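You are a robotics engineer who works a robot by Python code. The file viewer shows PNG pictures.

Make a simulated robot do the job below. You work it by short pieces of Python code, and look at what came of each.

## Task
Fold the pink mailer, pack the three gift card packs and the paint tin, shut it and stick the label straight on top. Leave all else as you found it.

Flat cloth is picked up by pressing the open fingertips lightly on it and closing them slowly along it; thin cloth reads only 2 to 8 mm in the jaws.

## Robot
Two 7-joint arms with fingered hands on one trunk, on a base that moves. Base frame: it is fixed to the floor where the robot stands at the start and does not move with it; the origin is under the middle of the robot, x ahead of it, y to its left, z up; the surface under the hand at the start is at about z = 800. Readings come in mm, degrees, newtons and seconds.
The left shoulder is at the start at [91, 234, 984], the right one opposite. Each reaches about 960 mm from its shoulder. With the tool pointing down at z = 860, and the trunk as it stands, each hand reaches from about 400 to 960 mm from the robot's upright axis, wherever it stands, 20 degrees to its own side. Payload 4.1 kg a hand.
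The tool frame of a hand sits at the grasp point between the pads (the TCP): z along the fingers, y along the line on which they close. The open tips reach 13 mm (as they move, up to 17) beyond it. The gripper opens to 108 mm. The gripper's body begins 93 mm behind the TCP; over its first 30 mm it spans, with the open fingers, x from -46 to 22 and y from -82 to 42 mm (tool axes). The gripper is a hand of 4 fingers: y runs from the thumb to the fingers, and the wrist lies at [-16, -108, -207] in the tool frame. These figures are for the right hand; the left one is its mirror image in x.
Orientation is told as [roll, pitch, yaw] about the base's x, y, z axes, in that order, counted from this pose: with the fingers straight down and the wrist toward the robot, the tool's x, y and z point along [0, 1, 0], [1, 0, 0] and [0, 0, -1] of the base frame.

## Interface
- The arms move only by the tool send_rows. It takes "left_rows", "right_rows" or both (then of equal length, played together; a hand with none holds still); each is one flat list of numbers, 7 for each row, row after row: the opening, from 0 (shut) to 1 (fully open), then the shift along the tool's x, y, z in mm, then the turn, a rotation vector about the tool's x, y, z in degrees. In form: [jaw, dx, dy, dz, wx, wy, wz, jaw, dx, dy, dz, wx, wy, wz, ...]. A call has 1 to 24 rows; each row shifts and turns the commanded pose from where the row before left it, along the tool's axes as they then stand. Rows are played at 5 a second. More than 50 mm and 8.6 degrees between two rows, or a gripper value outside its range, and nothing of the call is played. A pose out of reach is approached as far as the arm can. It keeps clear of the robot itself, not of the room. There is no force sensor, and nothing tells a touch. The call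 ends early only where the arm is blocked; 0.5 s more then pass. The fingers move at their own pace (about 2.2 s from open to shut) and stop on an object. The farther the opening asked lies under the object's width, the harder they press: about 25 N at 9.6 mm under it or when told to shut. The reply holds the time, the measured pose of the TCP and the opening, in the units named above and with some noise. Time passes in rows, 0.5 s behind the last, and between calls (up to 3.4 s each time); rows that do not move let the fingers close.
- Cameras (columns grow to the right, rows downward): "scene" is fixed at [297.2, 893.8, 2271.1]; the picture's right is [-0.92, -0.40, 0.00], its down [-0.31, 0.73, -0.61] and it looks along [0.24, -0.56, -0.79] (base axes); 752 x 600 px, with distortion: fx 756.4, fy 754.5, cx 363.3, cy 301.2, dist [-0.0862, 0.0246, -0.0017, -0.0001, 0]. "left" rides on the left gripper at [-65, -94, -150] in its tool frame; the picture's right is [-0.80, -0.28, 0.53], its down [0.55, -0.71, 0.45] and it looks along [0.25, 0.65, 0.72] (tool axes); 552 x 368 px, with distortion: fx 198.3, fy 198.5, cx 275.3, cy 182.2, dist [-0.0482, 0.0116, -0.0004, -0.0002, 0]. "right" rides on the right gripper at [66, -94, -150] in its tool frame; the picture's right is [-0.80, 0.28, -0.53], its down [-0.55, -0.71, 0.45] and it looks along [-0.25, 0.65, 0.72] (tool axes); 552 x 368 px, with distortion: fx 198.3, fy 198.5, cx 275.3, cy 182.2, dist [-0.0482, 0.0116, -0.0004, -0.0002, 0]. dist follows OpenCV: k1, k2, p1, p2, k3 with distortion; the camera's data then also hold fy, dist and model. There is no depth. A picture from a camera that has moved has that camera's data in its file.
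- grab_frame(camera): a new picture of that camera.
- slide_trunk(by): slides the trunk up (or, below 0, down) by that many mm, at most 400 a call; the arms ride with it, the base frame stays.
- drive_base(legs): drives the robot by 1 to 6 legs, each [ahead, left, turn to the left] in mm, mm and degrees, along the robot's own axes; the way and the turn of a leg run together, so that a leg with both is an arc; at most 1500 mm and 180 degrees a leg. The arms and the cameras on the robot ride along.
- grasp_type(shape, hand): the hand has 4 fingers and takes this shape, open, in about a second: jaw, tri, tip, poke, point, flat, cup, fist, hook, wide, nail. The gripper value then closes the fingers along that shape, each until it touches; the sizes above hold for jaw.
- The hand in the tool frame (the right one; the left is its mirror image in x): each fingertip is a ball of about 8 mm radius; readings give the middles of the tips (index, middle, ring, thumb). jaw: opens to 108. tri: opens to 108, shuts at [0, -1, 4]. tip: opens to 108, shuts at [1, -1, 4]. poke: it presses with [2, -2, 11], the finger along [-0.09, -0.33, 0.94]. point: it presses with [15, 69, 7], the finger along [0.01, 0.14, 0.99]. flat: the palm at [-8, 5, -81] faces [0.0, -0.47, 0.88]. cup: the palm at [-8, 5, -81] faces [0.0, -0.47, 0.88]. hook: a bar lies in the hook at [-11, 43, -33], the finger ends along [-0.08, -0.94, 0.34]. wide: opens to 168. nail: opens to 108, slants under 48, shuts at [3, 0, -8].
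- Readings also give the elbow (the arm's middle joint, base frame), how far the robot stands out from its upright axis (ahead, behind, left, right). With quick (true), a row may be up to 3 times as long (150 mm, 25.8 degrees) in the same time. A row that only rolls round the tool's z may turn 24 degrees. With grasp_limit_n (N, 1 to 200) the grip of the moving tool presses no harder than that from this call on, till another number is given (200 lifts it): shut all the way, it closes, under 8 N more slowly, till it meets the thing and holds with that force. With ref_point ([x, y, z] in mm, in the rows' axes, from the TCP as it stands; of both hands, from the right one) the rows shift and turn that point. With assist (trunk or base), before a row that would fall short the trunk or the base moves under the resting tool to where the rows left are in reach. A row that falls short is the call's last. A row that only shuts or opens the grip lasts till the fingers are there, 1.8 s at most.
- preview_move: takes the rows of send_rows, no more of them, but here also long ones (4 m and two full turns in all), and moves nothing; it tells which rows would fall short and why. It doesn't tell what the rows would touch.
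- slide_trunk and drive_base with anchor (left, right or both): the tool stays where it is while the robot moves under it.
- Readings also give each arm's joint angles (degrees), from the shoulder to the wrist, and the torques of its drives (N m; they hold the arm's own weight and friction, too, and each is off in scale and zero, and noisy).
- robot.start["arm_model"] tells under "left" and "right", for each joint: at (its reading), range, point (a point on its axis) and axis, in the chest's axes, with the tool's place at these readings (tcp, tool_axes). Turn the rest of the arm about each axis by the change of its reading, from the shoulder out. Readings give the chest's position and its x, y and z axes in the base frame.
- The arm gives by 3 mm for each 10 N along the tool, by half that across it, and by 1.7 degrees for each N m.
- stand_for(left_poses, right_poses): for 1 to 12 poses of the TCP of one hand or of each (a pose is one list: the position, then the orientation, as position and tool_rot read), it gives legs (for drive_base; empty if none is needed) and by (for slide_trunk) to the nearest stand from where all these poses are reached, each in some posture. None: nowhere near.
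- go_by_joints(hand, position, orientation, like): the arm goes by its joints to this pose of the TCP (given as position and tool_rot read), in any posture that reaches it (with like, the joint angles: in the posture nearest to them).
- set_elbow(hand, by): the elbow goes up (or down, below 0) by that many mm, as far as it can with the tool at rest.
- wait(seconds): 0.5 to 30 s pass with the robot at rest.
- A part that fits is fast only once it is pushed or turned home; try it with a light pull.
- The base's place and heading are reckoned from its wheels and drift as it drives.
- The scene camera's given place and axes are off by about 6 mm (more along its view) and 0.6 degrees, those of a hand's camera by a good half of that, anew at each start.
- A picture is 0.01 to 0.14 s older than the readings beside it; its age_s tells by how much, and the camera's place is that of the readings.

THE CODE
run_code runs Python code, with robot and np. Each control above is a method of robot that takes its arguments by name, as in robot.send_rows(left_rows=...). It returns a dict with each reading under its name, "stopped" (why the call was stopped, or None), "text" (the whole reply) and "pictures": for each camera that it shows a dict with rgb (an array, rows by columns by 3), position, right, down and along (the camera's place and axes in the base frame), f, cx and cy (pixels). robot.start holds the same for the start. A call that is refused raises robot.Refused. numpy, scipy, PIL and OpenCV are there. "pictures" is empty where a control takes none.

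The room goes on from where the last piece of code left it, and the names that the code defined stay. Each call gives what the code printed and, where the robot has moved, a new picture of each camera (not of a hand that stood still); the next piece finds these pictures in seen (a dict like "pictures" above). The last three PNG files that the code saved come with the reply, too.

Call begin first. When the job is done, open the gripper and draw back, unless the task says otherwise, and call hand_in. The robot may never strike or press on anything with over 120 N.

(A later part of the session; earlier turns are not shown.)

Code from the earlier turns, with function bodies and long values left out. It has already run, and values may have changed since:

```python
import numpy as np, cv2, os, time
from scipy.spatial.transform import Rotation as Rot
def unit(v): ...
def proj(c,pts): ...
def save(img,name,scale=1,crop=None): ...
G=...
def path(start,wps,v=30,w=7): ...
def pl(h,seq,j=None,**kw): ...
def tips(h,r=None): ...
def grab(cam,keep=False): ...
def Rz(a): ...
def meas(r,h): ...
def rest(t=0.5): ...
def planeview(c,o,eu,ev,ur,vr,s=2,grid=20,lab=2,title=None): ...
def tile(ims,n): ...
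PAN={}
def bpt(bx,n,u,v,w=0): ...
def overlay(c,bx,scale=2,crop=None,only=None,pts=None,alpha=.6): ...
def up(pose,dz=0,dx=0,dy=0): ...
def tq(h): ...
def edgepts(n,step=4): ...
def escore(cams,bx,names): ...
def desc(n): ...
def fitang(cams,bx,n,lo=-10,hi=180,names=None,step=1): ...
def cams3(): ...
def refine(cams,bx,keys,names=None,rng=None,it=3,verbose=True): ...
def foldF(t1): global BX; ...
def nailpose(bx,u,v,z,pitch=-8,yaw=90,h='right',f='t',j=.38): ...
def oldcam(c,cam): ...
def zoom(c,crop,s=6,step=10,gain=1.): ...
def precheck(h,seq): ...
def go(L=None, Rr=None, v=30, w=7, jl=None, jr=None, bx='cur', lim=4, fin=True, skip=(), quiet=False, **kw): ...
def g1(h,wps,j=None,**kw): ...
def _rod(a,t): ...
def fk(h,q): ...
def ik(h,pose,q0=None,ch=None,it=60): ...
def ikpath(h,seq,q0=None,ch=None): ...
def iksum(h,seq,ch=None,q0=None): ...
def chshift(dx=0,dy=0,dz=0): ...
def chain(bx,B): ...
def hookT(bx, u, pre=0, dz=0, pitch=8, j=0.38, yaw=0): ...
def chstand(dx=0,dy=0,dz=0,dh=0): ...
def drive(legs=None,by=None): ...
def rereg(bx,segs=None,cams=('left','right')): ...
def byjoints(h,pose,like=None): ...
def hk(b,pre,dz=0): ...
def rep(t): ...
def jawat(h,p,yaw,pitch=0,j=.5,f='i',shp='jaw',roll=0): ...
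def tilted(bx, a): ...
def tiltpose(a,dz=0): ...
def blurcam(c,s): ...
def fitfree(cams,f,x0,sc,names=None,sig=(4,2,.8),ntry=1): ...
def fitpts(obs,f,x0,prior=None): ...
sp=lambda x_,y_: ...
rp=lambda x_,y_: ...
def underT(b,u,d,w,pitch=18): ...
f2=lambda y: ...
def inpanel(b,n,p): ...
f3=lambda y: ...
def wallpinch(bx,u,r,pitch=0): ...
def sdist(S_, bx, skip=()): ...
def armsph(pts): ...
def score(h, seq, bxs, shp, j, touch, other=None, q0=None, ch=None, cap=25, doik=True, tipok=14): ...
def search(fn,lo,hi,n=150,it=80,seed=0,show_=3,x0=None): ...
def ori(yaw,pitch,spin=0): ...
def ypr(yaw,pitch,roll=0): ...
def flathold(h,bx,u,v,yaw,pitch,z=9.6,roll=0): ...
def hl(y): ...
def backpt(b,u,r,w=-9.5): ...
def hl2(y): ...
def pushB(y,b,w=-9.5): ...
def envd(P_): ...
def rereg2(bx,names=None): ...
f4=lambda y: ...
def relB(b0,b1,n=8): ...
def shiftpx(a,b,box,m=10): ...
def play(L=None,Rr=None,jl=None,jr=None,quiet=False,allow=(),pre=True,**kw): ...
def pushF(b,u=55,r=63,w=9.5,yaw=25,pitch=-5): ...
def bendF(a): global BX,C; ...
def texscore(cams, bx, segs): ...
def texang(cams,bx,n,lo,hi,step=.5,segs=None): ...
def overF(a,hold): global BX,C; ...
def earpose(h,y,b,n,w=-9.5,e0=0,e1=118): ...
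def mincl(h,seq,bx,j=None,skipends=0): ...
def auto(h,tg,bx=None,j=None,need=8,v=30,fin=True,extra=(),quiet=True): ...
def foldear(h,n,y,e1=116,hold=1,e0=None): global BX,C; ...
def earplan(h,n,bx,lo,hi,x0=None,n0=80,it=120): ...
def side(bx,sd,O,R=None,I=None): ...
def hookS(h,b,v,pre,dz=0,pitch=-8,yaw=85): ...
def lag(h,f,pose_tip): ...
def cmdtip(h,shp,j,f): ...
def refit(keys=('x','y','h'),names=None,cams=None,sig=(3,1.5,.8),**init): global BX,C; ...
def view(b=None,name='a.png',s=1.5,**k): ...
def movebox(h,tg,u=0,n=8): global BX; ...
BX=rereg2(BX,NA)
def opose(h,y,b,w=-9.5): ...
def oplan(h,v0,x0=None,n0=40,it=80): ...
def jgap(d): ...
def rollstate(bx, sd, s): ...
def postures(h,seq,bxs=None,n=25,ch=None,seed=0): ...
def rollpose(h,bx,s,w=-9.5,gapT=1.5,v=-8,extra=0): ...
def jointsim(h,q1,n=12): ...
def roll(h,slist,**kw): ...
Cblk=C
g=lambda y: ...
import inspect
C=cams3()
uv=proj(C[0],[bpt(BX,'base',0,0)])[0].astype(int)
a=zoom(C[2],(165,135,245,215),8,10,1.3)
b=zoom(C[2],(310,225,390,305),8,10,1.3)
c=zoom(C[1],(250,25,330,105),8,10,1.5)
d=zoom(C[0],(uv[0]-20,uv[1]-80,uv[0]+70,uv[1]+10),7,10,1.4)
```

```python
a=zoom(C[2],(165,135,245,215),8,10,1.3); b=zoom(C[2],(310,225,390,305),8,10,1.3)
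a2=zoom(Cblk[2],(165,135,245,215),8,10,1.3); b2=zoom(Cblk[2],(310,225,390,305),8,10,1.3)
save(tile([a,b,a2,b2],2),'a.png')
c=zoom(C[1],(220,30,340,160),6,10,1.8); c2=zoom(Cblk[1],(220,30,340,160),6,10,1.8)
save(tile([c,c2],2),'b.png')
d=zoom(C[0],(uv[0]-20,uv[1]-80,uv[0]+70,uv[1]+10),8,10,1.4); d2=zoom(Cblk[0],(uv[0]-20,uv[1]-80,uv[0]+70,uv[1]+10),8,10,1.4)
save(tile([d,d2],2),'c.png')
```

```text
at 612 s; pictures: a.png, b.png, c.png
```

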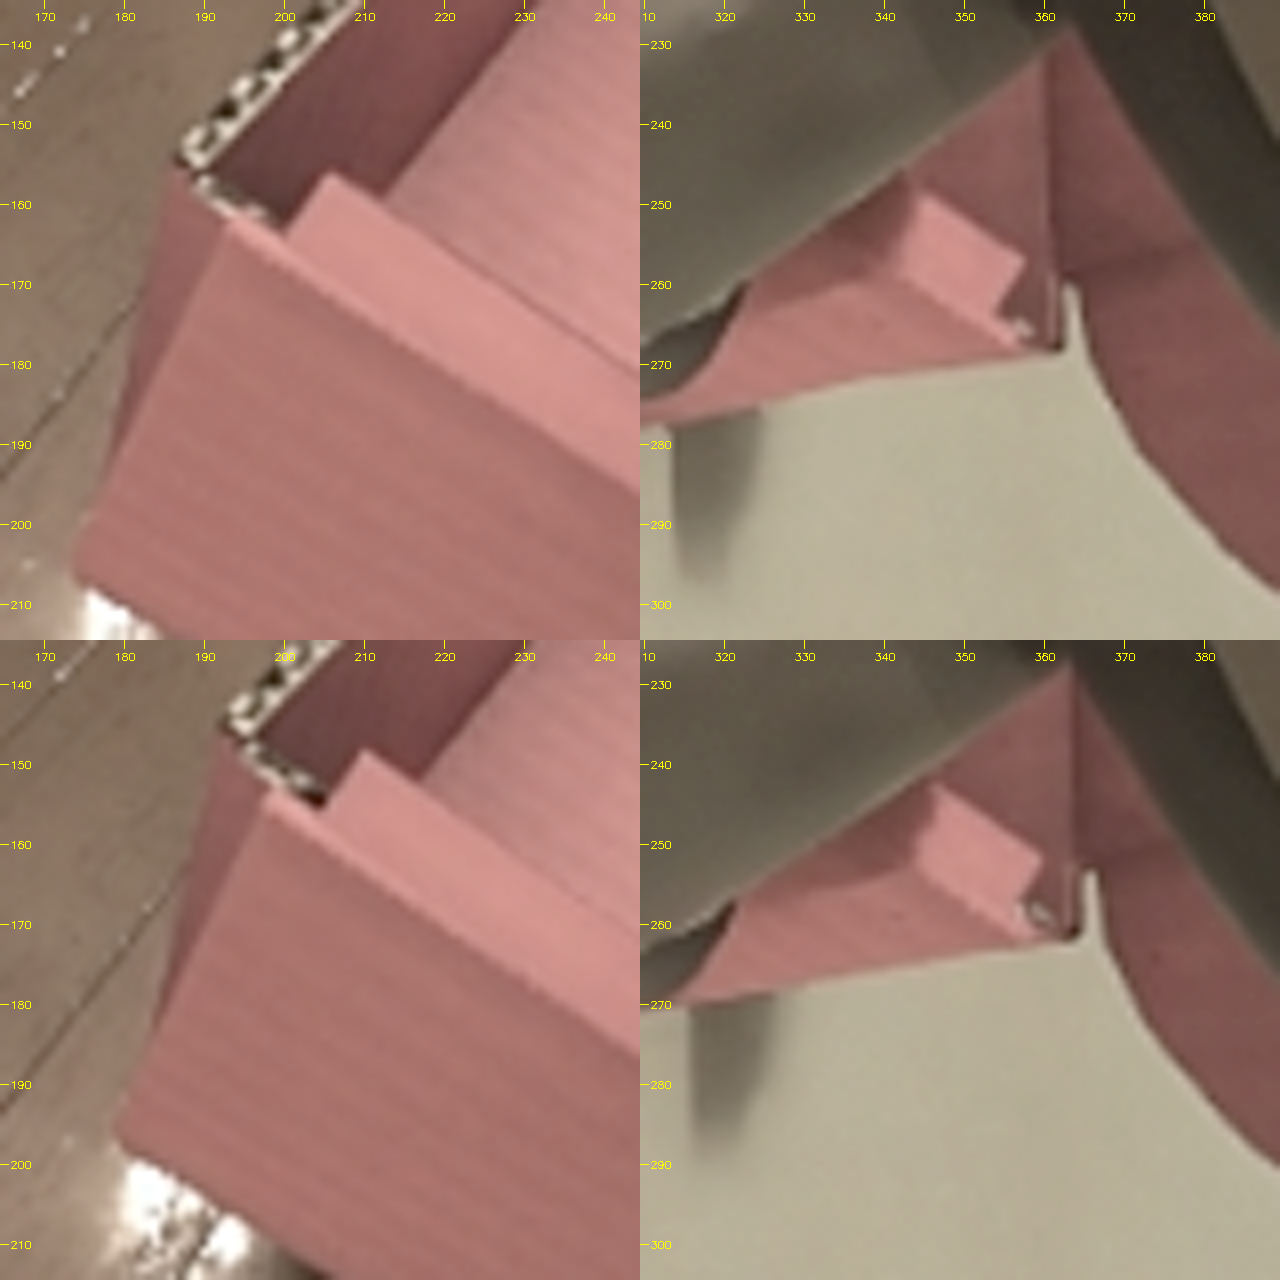

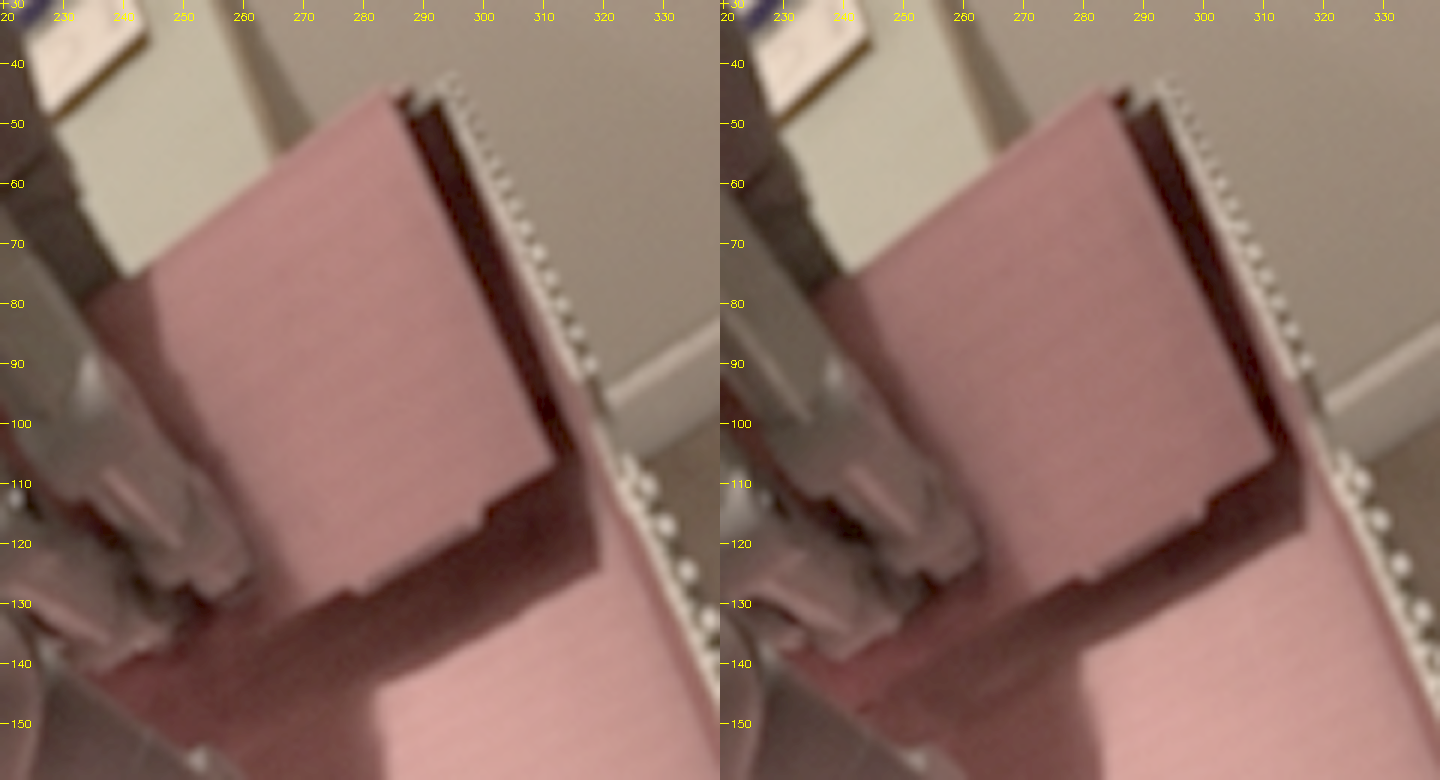

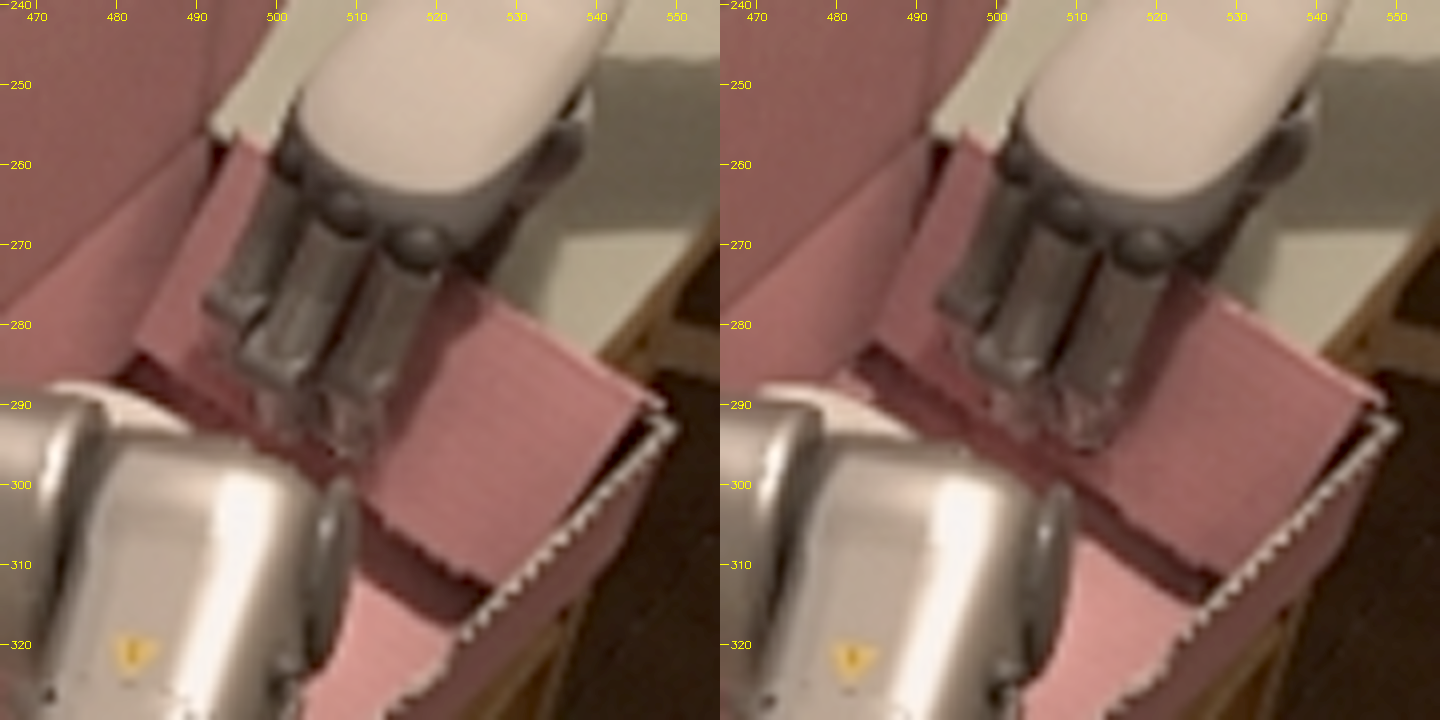

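```python
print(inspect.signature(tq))
def tipsb(h,bx=None):
    bx=bx or BX
    return np.array([inpanel(bx,'base',t) for t in tips(h)]).round(1)
def rep(h):
    p,R=meas(G.last,h); print('j %.2f w %.1f'%(G.jaw[h],G.last[h+'_gripper_width']),'err',(p-G.cmd[h][0]).round(1),np.degrees(Rot.from_matrix(R@G.cmd[h][1].T).as_rotvec()).round(1),'tips u,z',[(float(t[0]),float(t[2])) for t in tipsb(h)])
rep('right'); print(G.last['right_fingertips']); 
try: print(tq('right'))
except Exception as e: print(e)
ub=Rz(BX['h'])@np.array([0,-1.,0])
p0,R0_=G.cmd['right']; j0=G.jaw['right']
for k in range(1,5):
    pl('right',[(p0+ub*2*k,R0_)]*2,max(0,j0-4*k/105),quiet=True); rep('right')
print(G.last['right_fingertips'])
```

```text
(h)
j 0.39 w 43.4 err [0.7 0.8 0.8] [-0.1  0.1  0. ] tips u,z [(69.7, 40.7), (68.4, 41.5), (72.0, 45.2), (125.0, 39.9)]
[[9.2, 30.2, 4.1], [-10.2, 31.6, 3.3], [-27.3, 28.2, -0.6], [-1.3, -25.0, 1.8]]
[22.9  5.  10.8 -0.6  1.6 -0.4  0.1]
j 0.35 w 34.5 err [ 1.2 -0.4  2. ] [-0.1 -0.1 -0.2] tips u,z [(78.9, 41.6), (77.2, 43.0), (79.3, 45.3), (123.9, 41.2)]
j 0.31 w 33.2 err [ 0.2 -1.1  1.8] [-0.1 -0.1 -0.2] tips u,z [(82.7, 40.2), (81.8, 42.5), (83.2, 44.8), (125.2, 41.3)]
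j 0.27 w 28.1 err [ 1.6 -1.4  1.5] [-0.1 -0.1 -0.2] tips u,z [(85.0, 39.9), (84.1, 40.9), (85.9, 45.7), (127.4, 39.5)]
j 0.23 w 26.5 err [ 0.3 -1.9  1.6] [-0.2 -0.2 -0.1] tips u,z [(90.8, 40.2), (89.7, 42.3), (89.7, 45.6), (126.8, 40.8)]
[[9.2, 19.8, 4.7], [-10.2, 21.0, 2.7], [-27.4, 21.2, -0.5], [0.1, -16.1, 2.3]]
at 616 s; pictures: scene, right
```

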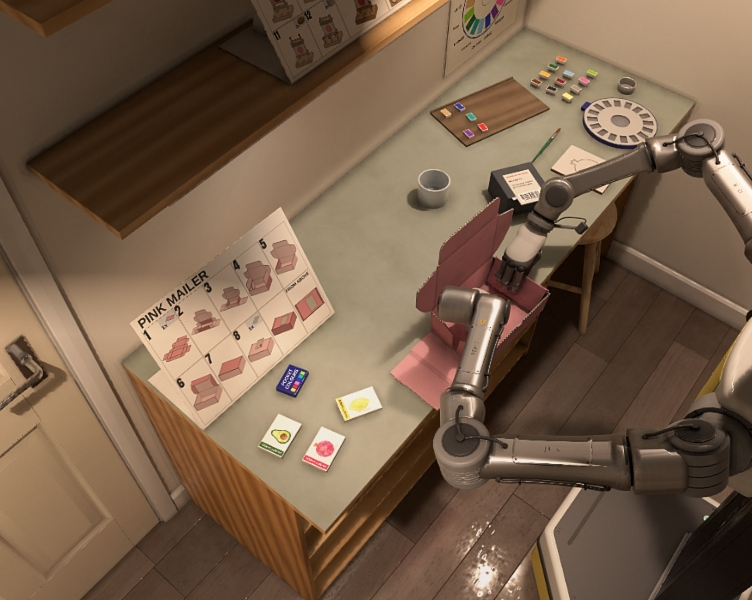

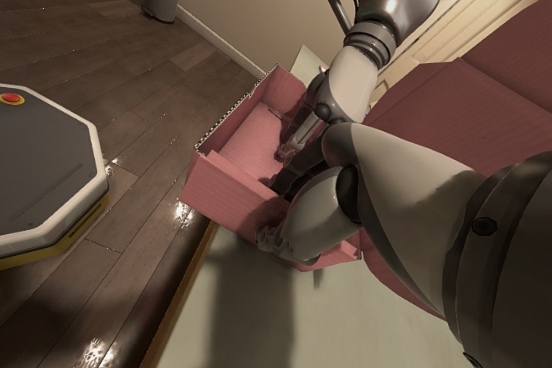

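```python
for k in range(5,9):
    pl('right',[(p0+ub*2*k,R0_)]*2,max(0,j0-4*k/105),quiet=True); rep('right')
print(G.last['right_fingertips'])
C=cams3()
a=zoom(C[2],(155,125,255,225),7,10,1.3); c=zoom(C[1],(225,35,325,135),7,10,1.8)
save(tile([a,c],2),'a.png')
```

```text
j 0.20 w 23.1 err [ 0.3 -1.2  1. ] [-0.2 -0.2 -0.1] tips u,z [(93.7, 40.1), (93.0, 41.8), (94.7, 44.5), (126.8, 40.7)]
j 0.16 w 21.5 err [0.7 0.  2. ] [-0.2 -0.1  0. ] tips u,z [(96.1, 41.9), (94.8, 42.6), (95.7, 45.5), (126.0, 40.8)]
j 0.12 w 18.2 err [ 0.2  0.8 -0.7] [-0.1 -0.1  0.1] tips u,z [(97.4, 39.2), (95.9, 38.3), (96.9, 42.9), (125.2, 39.2)]
j 0.08 w 16.2 err [ 1.2 -0.4 -0.3] [-0.1 -0.2  0.1] tips u,z [(100.5, 39.6), (99.8, 38.5), (100.1, 43.3), (126.7, 40.7)]
[[8.7, 16.6, 3.3], [-8.6, 17.2, 4.5], [-27.2, 17.2, -0.3], [0.5, -9.5, 0.8]]
at 620 s; pictures: scene, right, a.png
```

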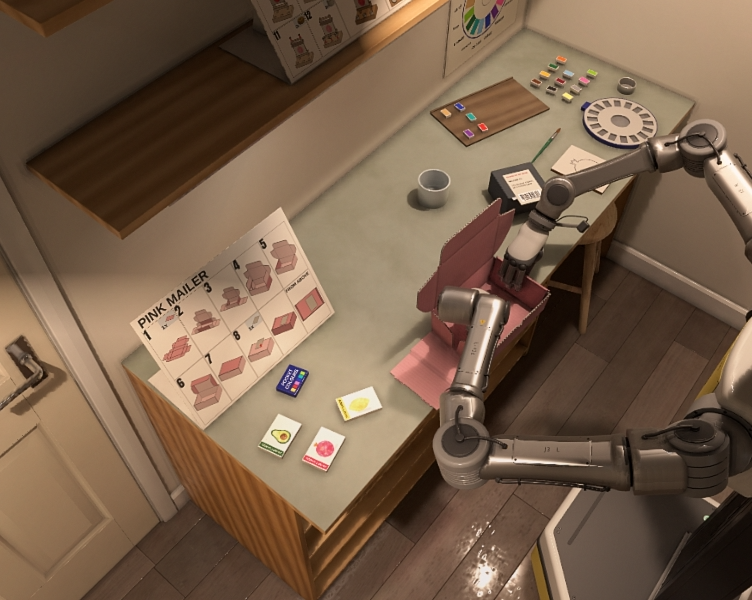

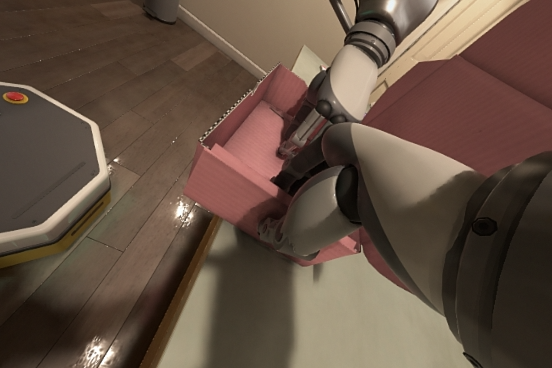

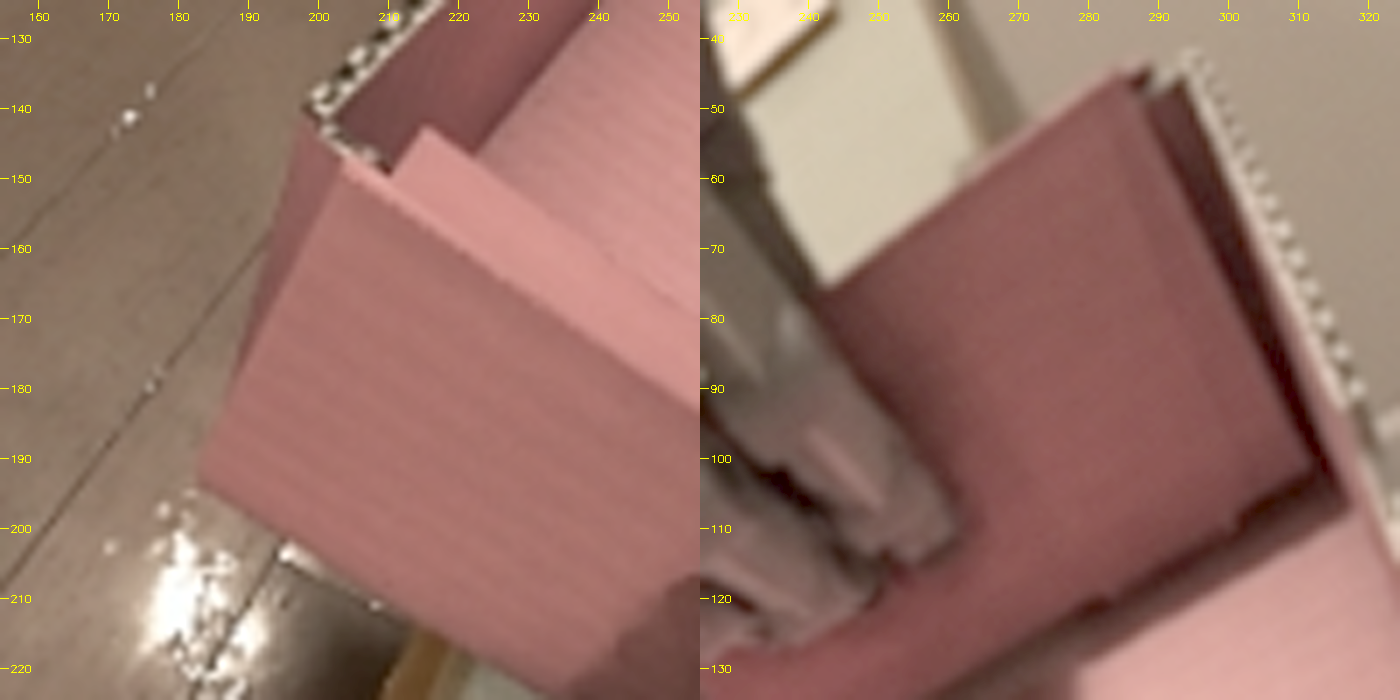

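```python
pl('right',[(p0+ub*17.5,R0_)]*2,0.04,quiet=True); rep('right')
pl('right',[(p0+ub*19,R0_)]*2,0.0,quiet=True); rep('right')
rest(1.5); rep('right')
print(G.last['right_fingertips'])
C=cams3()
a=zoom(C[2],(155,125,255,225),7,10,1.3); c=zoom(C[1],(225,35,325,135),7,10,1.8)
save(tile([a,c],2),'a.png')
```

```text
j 0.04 w 15.9 err [0.  1.2 0.6] [ 0. -0.  0.] tips u,z [(100.5, 40.5), (99.8, 39.4), (100.1, 44.2), (126.7, 41.6)]
j 0.00 w 14.8 err [-0.2  1.3 -0.5] [-0.1 -0.1  0.1] tips u,z [(101.9, 39.4), (101.2, 38.3), (101.5, 43.1), (126.7, 41.1)]
j 0.00 w 14.8 err [-0.2  1.3 -0.4] [-0.1 -0.1  0.1] tips u,z [(101.9, 39.5), (101.2, 38.4), (101.5, 43.2), (126.7, 41.2)]
[[8.7, 16.6, 3.3], [-8.6, 17.2, 4.5], [-27.2, 17.2, -0.3], [1.7, -8.0, 0.3]]
at 623 s; pictures: scene, a.png
```

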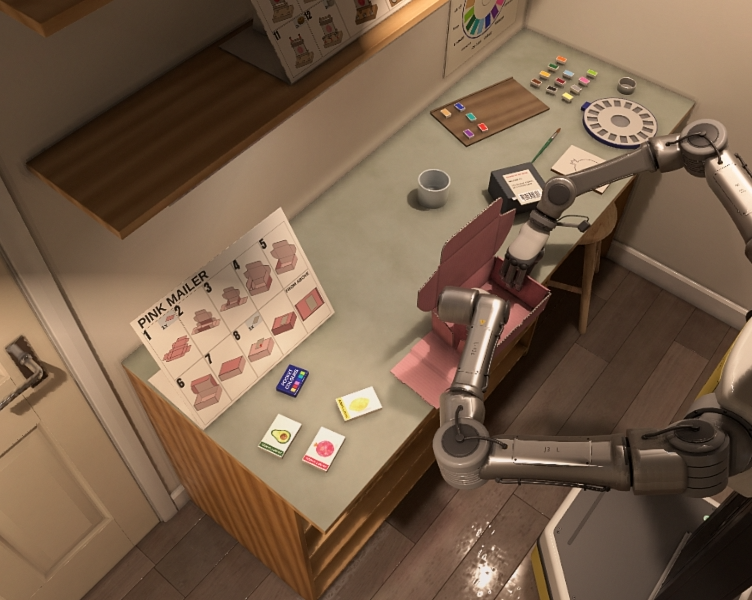

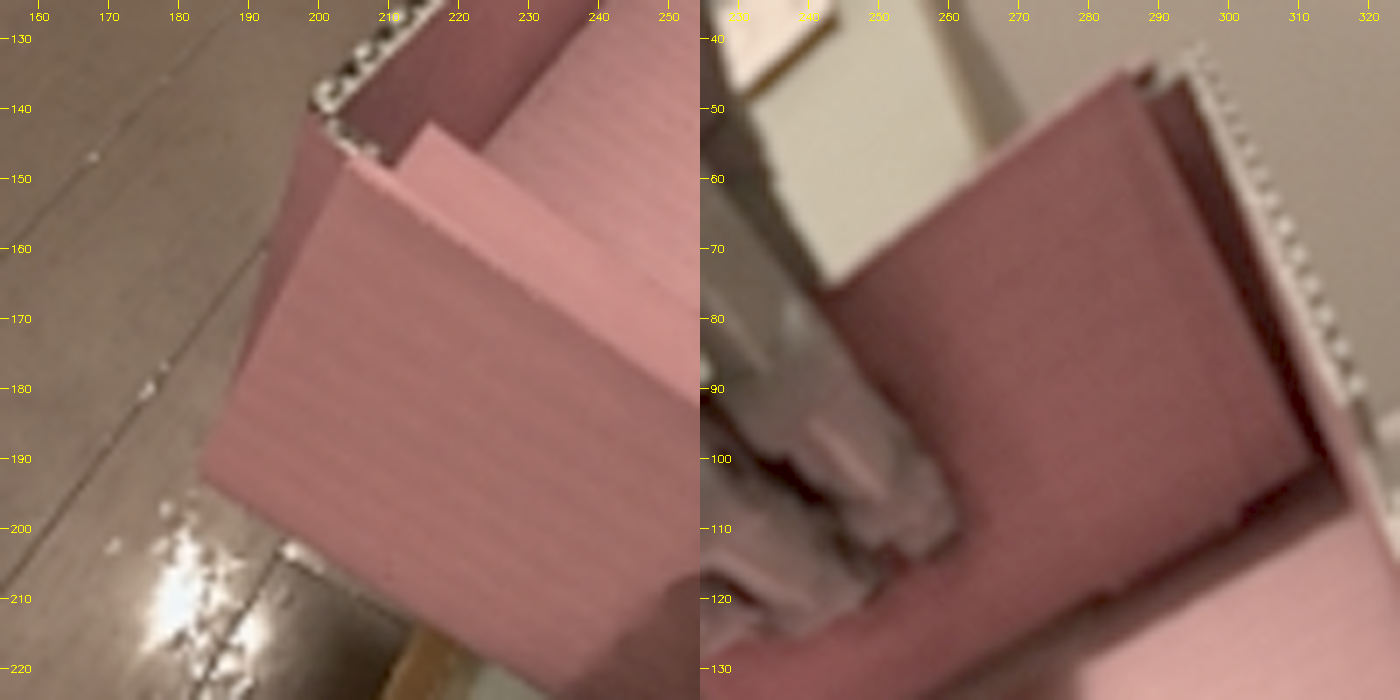

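```python
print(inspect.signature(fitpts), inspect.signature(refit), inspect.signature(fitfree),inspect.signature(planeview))
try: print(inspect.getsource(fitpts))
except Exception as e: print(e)
b=dict(BX,Or=90,Rr=90,Ir=90,F=84,B=83.5,EBr=90,EFr=90)
o=overlay(C[1],b,3)
save(o,'a.png')
save(zoom(C[1],(260,85,330,135),16,5,2.2),'b.png')
```

```text
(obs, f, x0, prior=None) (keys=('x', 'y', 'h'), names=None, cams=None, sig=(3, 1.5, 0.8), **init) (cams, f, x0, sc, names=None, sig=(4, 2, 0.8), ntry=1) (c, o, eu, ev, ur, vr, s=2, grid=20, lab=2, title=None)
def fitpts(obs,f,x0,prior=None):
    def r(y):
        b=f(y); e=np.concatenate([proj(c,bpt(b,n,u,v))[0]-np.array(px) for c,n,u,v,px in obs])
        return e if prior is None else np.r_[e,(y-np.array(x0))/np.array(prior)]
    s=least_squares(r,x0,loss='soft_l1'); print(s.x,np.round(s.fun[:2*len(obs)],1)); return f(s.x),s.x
at 623 s; pictures: a.png, b.png
```

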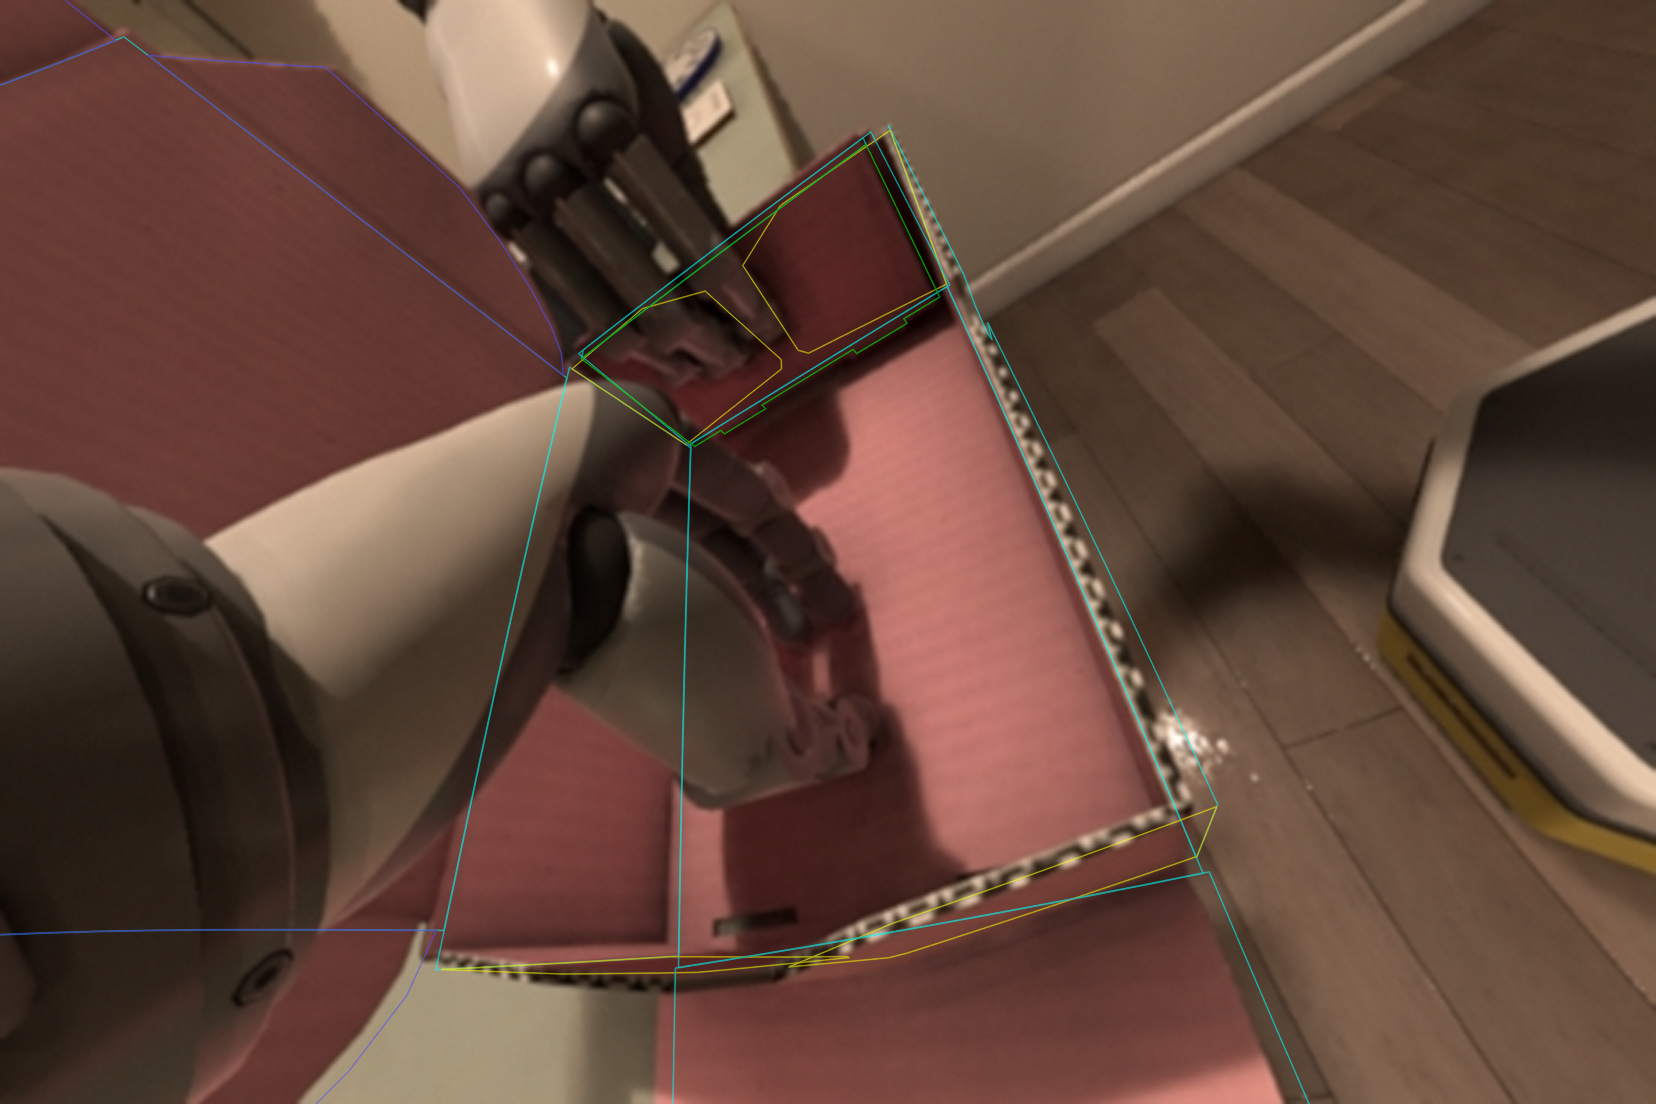

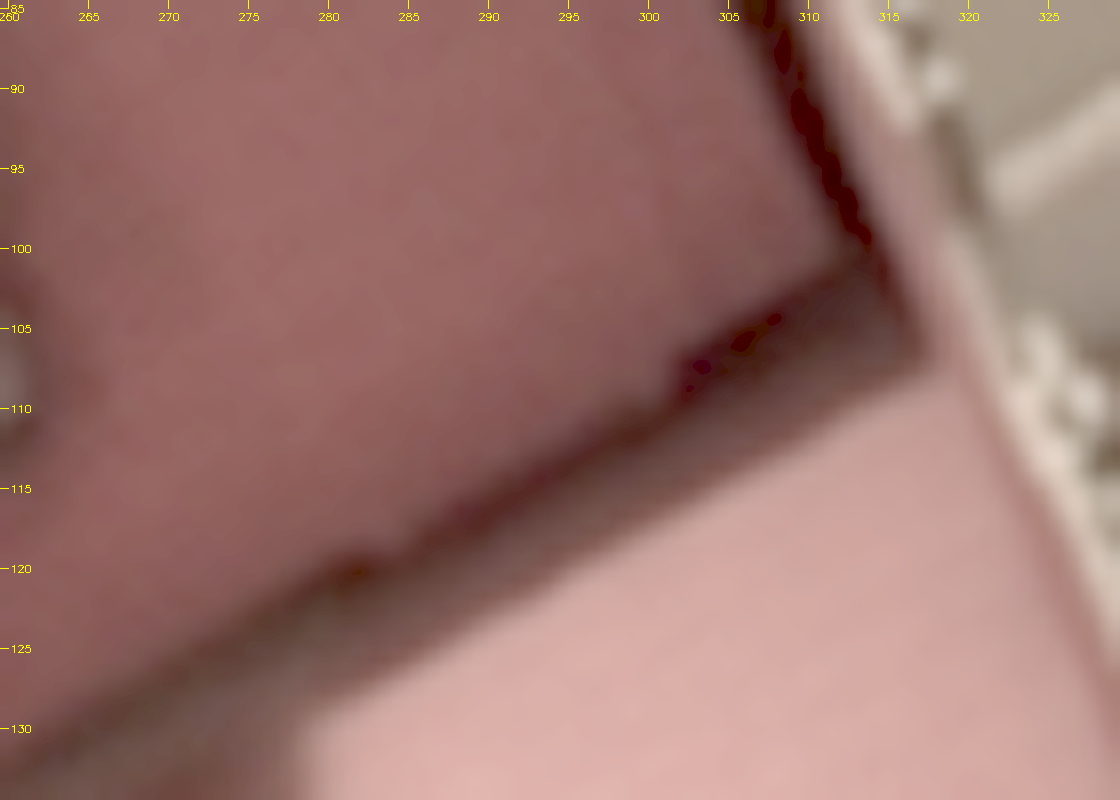

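```python
def rotabout(pose,pt,axis,deg):
    Q=Rot.from_rotvec(unit(axis)*np.radians(deg)).as_matrix(); return (pt+Q@(pose[0]-pt),Q@pose[1])
P1=G.cmd['right']; th=tips('right')[3]; vb=Rz(BX['h'])@np.array([1.,0,0])
for a in (3,6):
    po=rotabout(P1,th,vb,a); print('finger dz',(po[0]+po[1]@np.array([8.7,16.6,3.3]))[2]-(P1[0]+P1[1]@np.array([8.7,16.6,3.3]))[2])
    pl('right',[po]*3,0,quiet=True); rep('right'); print(G.last['right_fingertips'])
C=cams3()
save(zoom(C[1],(260,85,330,135),16,5,2.2),'b.png')
```

```text
finger dz 1.2297051345733792
j 0.00 w 14.8 err [-1.1  1.1  0.4] [-0.2  0.2  0.3] tips u,z [(102.2, 41.6), (101.4, 40.4), (101.8, 45.1), (126.9, 42.0)]
[[8.7, 16.6, 3.3], [-8.6, 17.2, 4.5], [-27.2, 17.2, -0.3], [1.7, -8.0, 0.3]]
finger dz 2.459301184225126
j 0.00 w 14.5 err [-0.5  0.9 -0.2] [-0.1  0.   0.2] tips u,z [(102.9, 41.7), (102.5, 41.4), (103.4, 44.6), (126.0, 40.3)]
[[8.9, 15.9, 3.7], [-8.2, 16.2, 4.0], [-26.1, 15.8, 0.7], [1.3, -7.1, 1.4]]
at 626 s; pictures: scene, right, b.png
```

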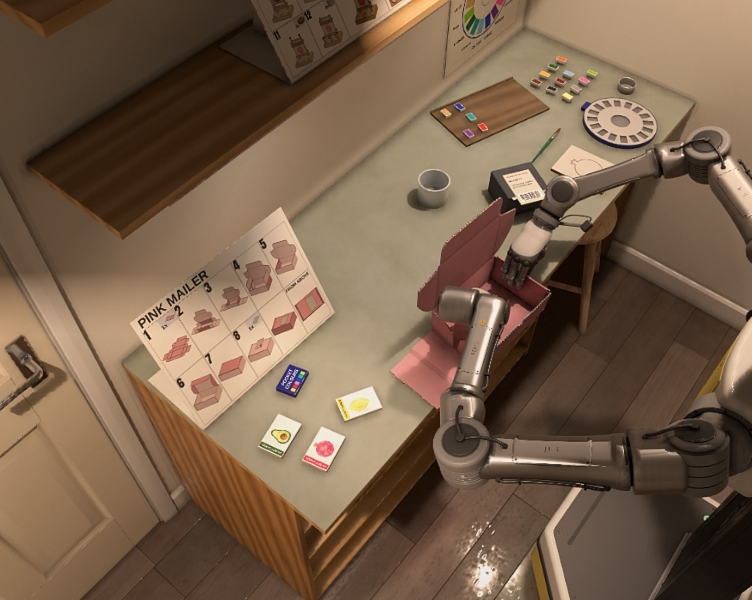

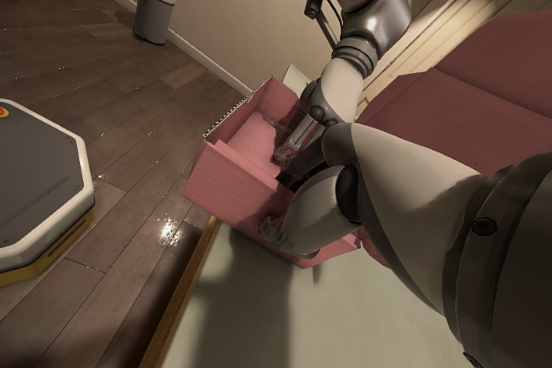

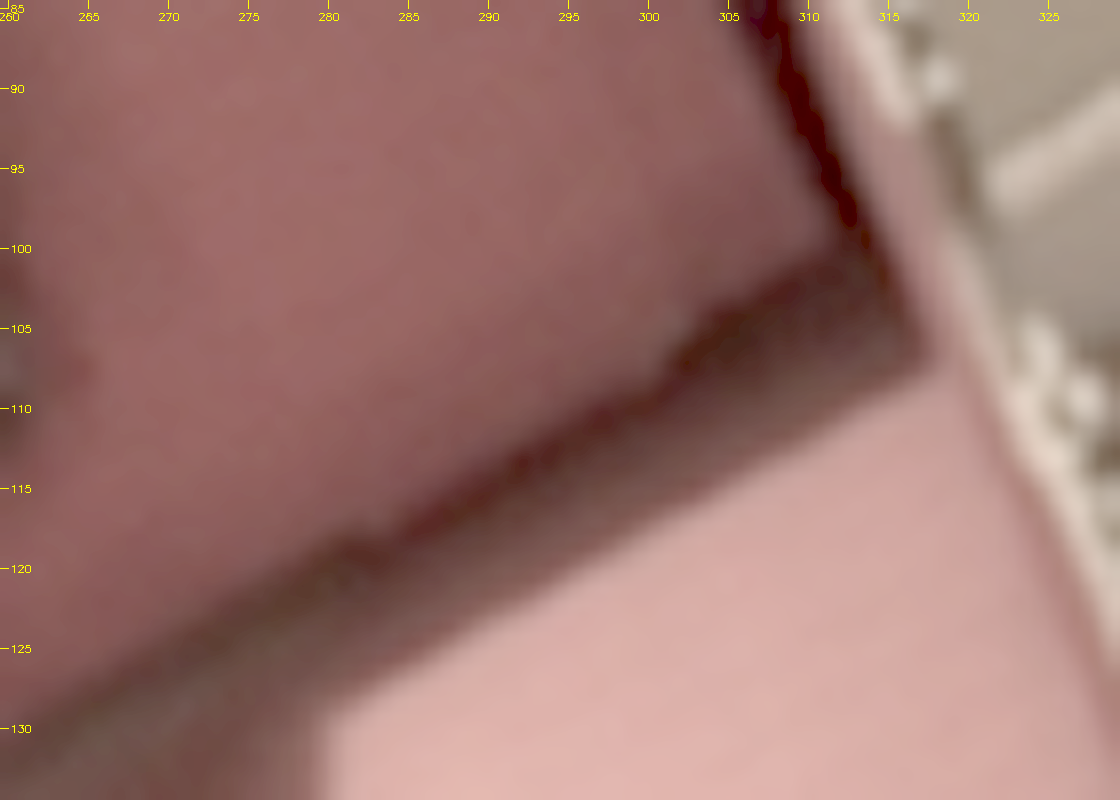

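```python
ims=[zoom(C[1],(270,90,325,130),11,5,2.2)]
for a in (0,-4,-8):
    po=rotabout(P1,th,vb,a)
    pl('right',path(G.cmd['right'],[po],10,2)+[po],0,quiet=True); rep('right'); print(G.last['right_fingertips'])
    ims.append(zoom(grab('left'),(270,90,325,130),11,5,2.2))
save(tile(ims,2),'b.png')
```

```text
j 0.00 w 14.0 err [-0.4  1.2  0.3] [-0.  -0.1  0.1] tips u,z [(103.6, 39.5), (103.7, 40.5), (103.2, 43.3), (126.9, 41.4)]
[[9.3, 15.0, 3.9], [-7.8, 14.9, 2.9], [-26.2, 15.5, 0.2], [1.3, -8.2, 0.7]]
j 0.00 w 13.3 err [-0.2  1.5  0.7] [ 0.1 -0.  -0.2] tips u,z [(104.4, 38.5), (104.8, 39.6), (104.9, 43.6), (126.6, 42.0)]
[[10.1, 14.0, 3.9], [-9.6, 13.6, 2.8], [-26.0, 13.5, -1.2], [1.3, -8.2, 0.7]]
j 0.00 w 12.5 err [0.8 2.  2. ] [-0.2  0.1  0. ] tips u,z [(103.9, 38.6), (104.5, 39.4), (104.2, 43.4), (126.0, 43.4)]
[[8.8, 14.3, 3.6], [-9.6, 13.6, 2.8], [-26.0, 13.5, -1.2], [1.3, -8.2, 0.7]]
at 629 s; pictures: scene, right, b.png
```

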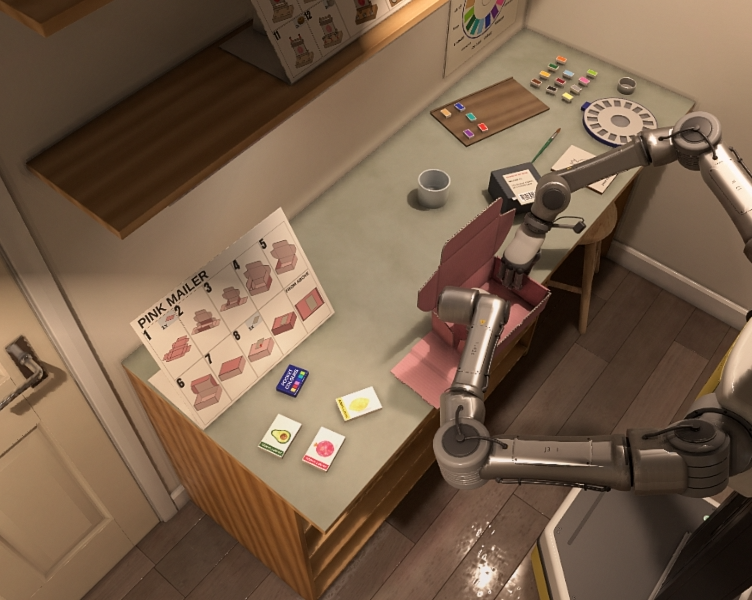

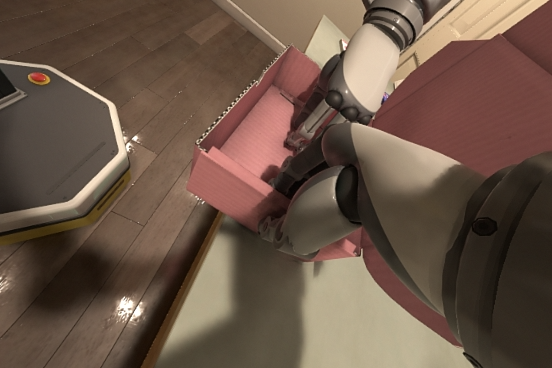

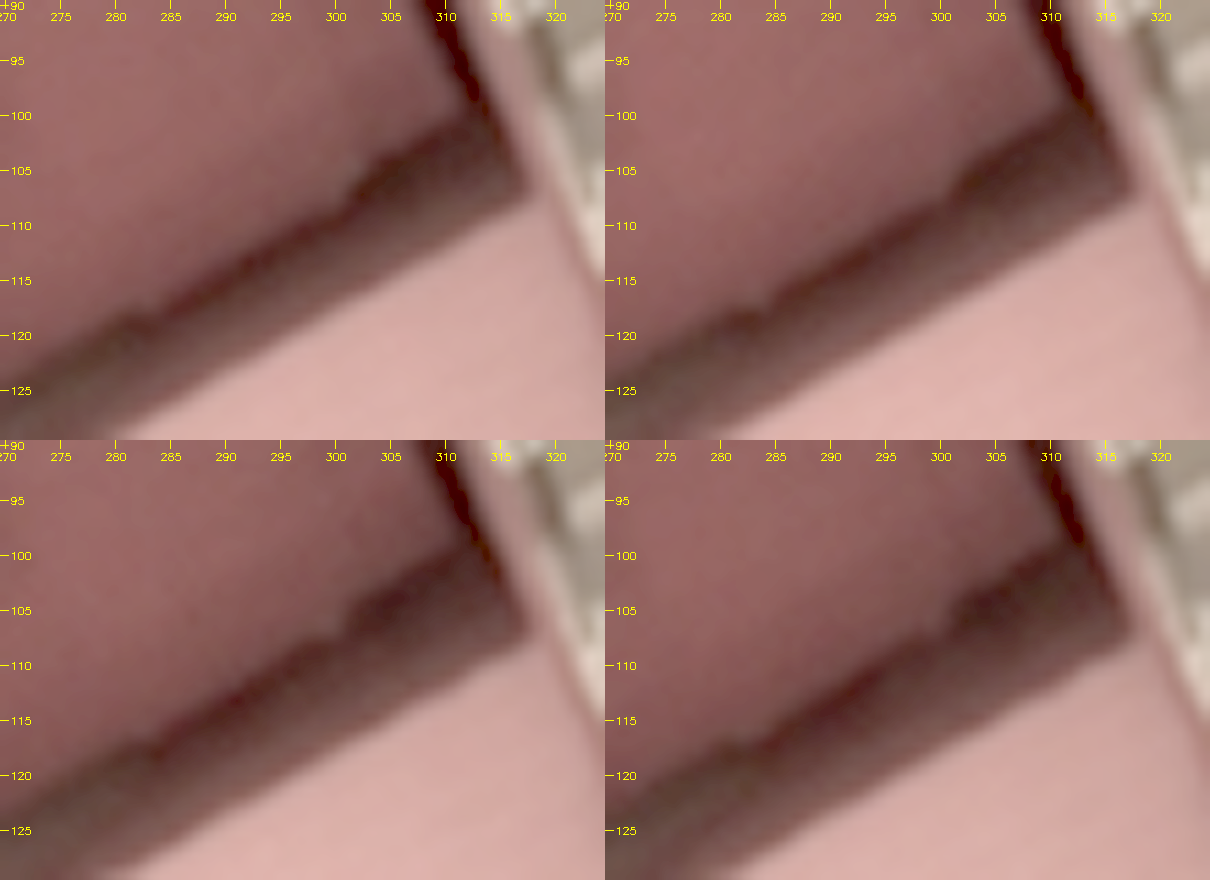

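```python
ims=[]
for a in (7,-8,7,-8):
    po=rotabout(P1,th,vb,a)
    pl('right',path(G.cmd['right'],[po],10,3)+[po],0,quiet=True); rep('right'); print(G.last['right_fingertips'])
    ims.append(zoom(grab('left'),(270,90,325,130),11,5,2.2))
save(tile(ims,2),'b.png')
```

```text
j 0.00 w 11.7 err [ 0.7 -0.1  0.5] [-0.2 -0.1 -0.2] tips u,z [(105.5, 42.6), (105.9, 41.9), (105.1, 46.4), (126.0, 41.7)]
[[8.8, 14.3, 3.6], [-9.4, 13.8, 4.3], [-25.8, 15.5, 0.0], [1.7, -6.0, 1.0]]
j 0.00 w 12.0 err [0.5 1.3 2.2] [0.  0.1 0.1] tips u,z [(106.0, 39.6), (106.0, 40.3), (105.5, 43.0), (125.2, 43.6)]
[[8.1, 12.8, 3.0], [-9.1, 12.7, 2.2], [-26.2, 13.0, -0.5], [0.2, -6.6, 0.6]]
j 0.00 w 11.9 err [ 1. -0.  1.] [-0.1 -0.1  0.2] tips u,z [(107.2, 42.8), (106.3, 44.5), (106.0, 47.8), (126.1, 42.6)]
[[8.4, 12.5, 3.6], [-9.3, 13.6, 2.1], [-25.7, 14.4, -1.0], [2.8, -6.1, 0.5]]
j 0.00 w 11.3 err [1.5 0.5 2. ] [ 0.1 -0.2 -0.1] tips u,z [(107.8, 39.8), (106.6, 39.7), (106.1, 42.2), (126.4, 42.9)]
[[8.5, 11.7, 2.6], [-9.3, 12.9, 2.7], [-26.5, 13.2, 0.2], [0.5, -7.1, 1.1]]
at 637 s; pictures: scene, b.png
```

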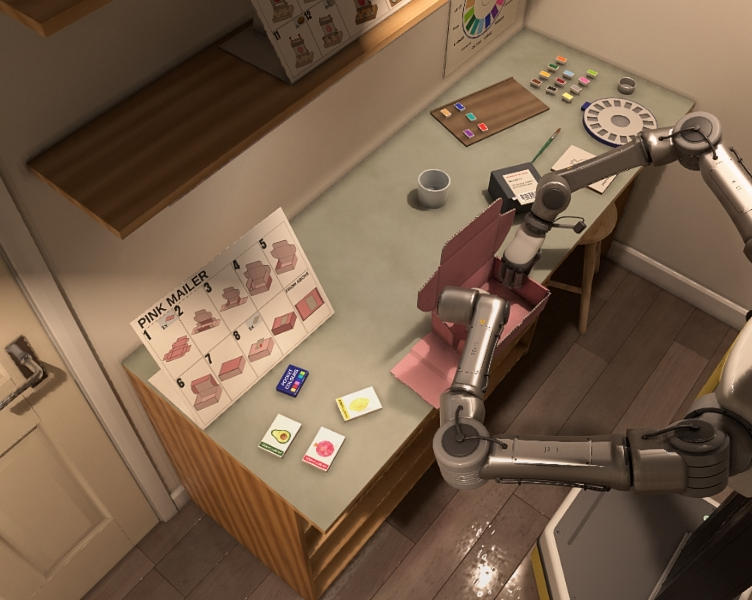

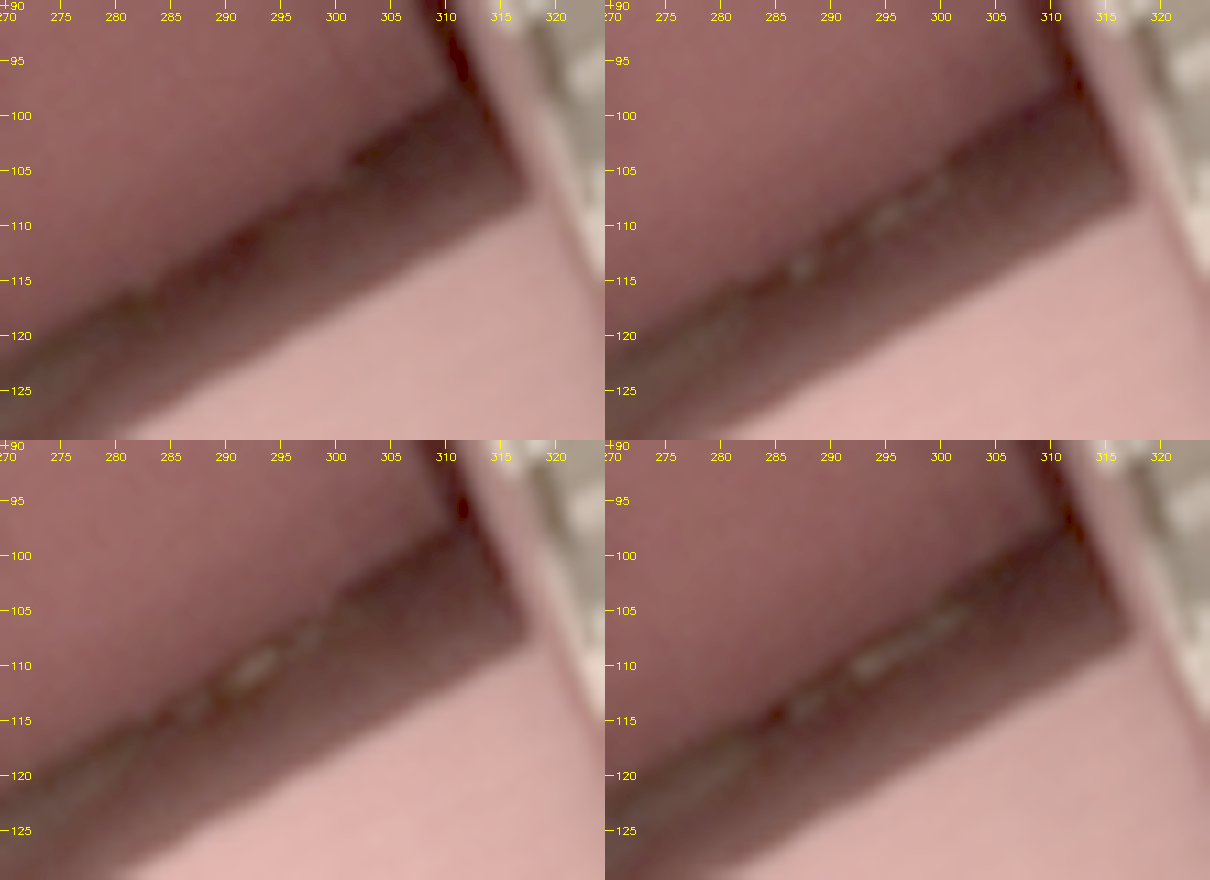

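```python
ims=[]
pl('right',path(G.cmd['right'],[P1],10,3),0,quiet=True); rep('right')
for dz in (3,6,9,12):
    po=up(P1,-dz)
    pl('right',[po]*2,0,quiet=True); rep('right'); print(G.last['right_fingertips'],tq('right'))
    ims.append(zoom(grab('left'),(270,90,325,130),11,5,2.2))
    if meas(G.last,'right')[0][2]-po[0][2]>7: break
while len(ims)<4: ims.append(ims[-1]*0)
save(tile(ims,2),'b.png')
```

```text
j 0.00 w 11.2 err [0.9 0.6 0.6] [ 0.   0.1 -0.2] tips u,z [(106.6, 39.9), (106.3, 40.9), (106.2, 43.4), (126.7, 41.5)]
j 0.00 w 11.3 err [1.5 1.6 3.5] [ 0.1  0.1 -0.2] tips u,z [(104.4, 41.2), (105.3, 40.8), (105.2, 43.3), (125.6, 41.4)]
[[8.5, 13.7, 2.4], [-9.3, 12.9, 2.7], [-26.5, 13.2, 0.2], [1.8, -7.4, 1.0]] [20.2  7.2  9.1 -1.1  1.1  0.6  0.2]
j 0.00 w 11.6 err [1.7 1.6 6.1] [ 0.3 -0.   0.1] tips u,z [(104.4, 40.8), (105.1, 40.5), (105.5, 42.7), (125.5, 41.0)]
[[8.5, 13.7, 2.4], [-9.3, 12.9, 2.7], [-26.3, 12.6, 0.5], [1.8, -7.4, 1.0]] [18.2  6.5  7.5 -2.   0.5 -0.   0. ]
j 0.00 w 11.8 err [0.7 0.9 9.5] [0.3 0.1 0. ] tips u,z [(105.1, 41.3), (105.9, 40.9), (105.3, 44.6), (126.3, 41.4)]
[[8.5, 13.7, 2.4], [-9.3, 12.9, 2.7], [-26.1, 13.7, -1.0], [1.8, -7.4, 1.0]] [15.9  5.3  5.5 -2.6 -0.2 -0.2 -0. ]
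at 640 s; pictures: scene, right, b.png
```

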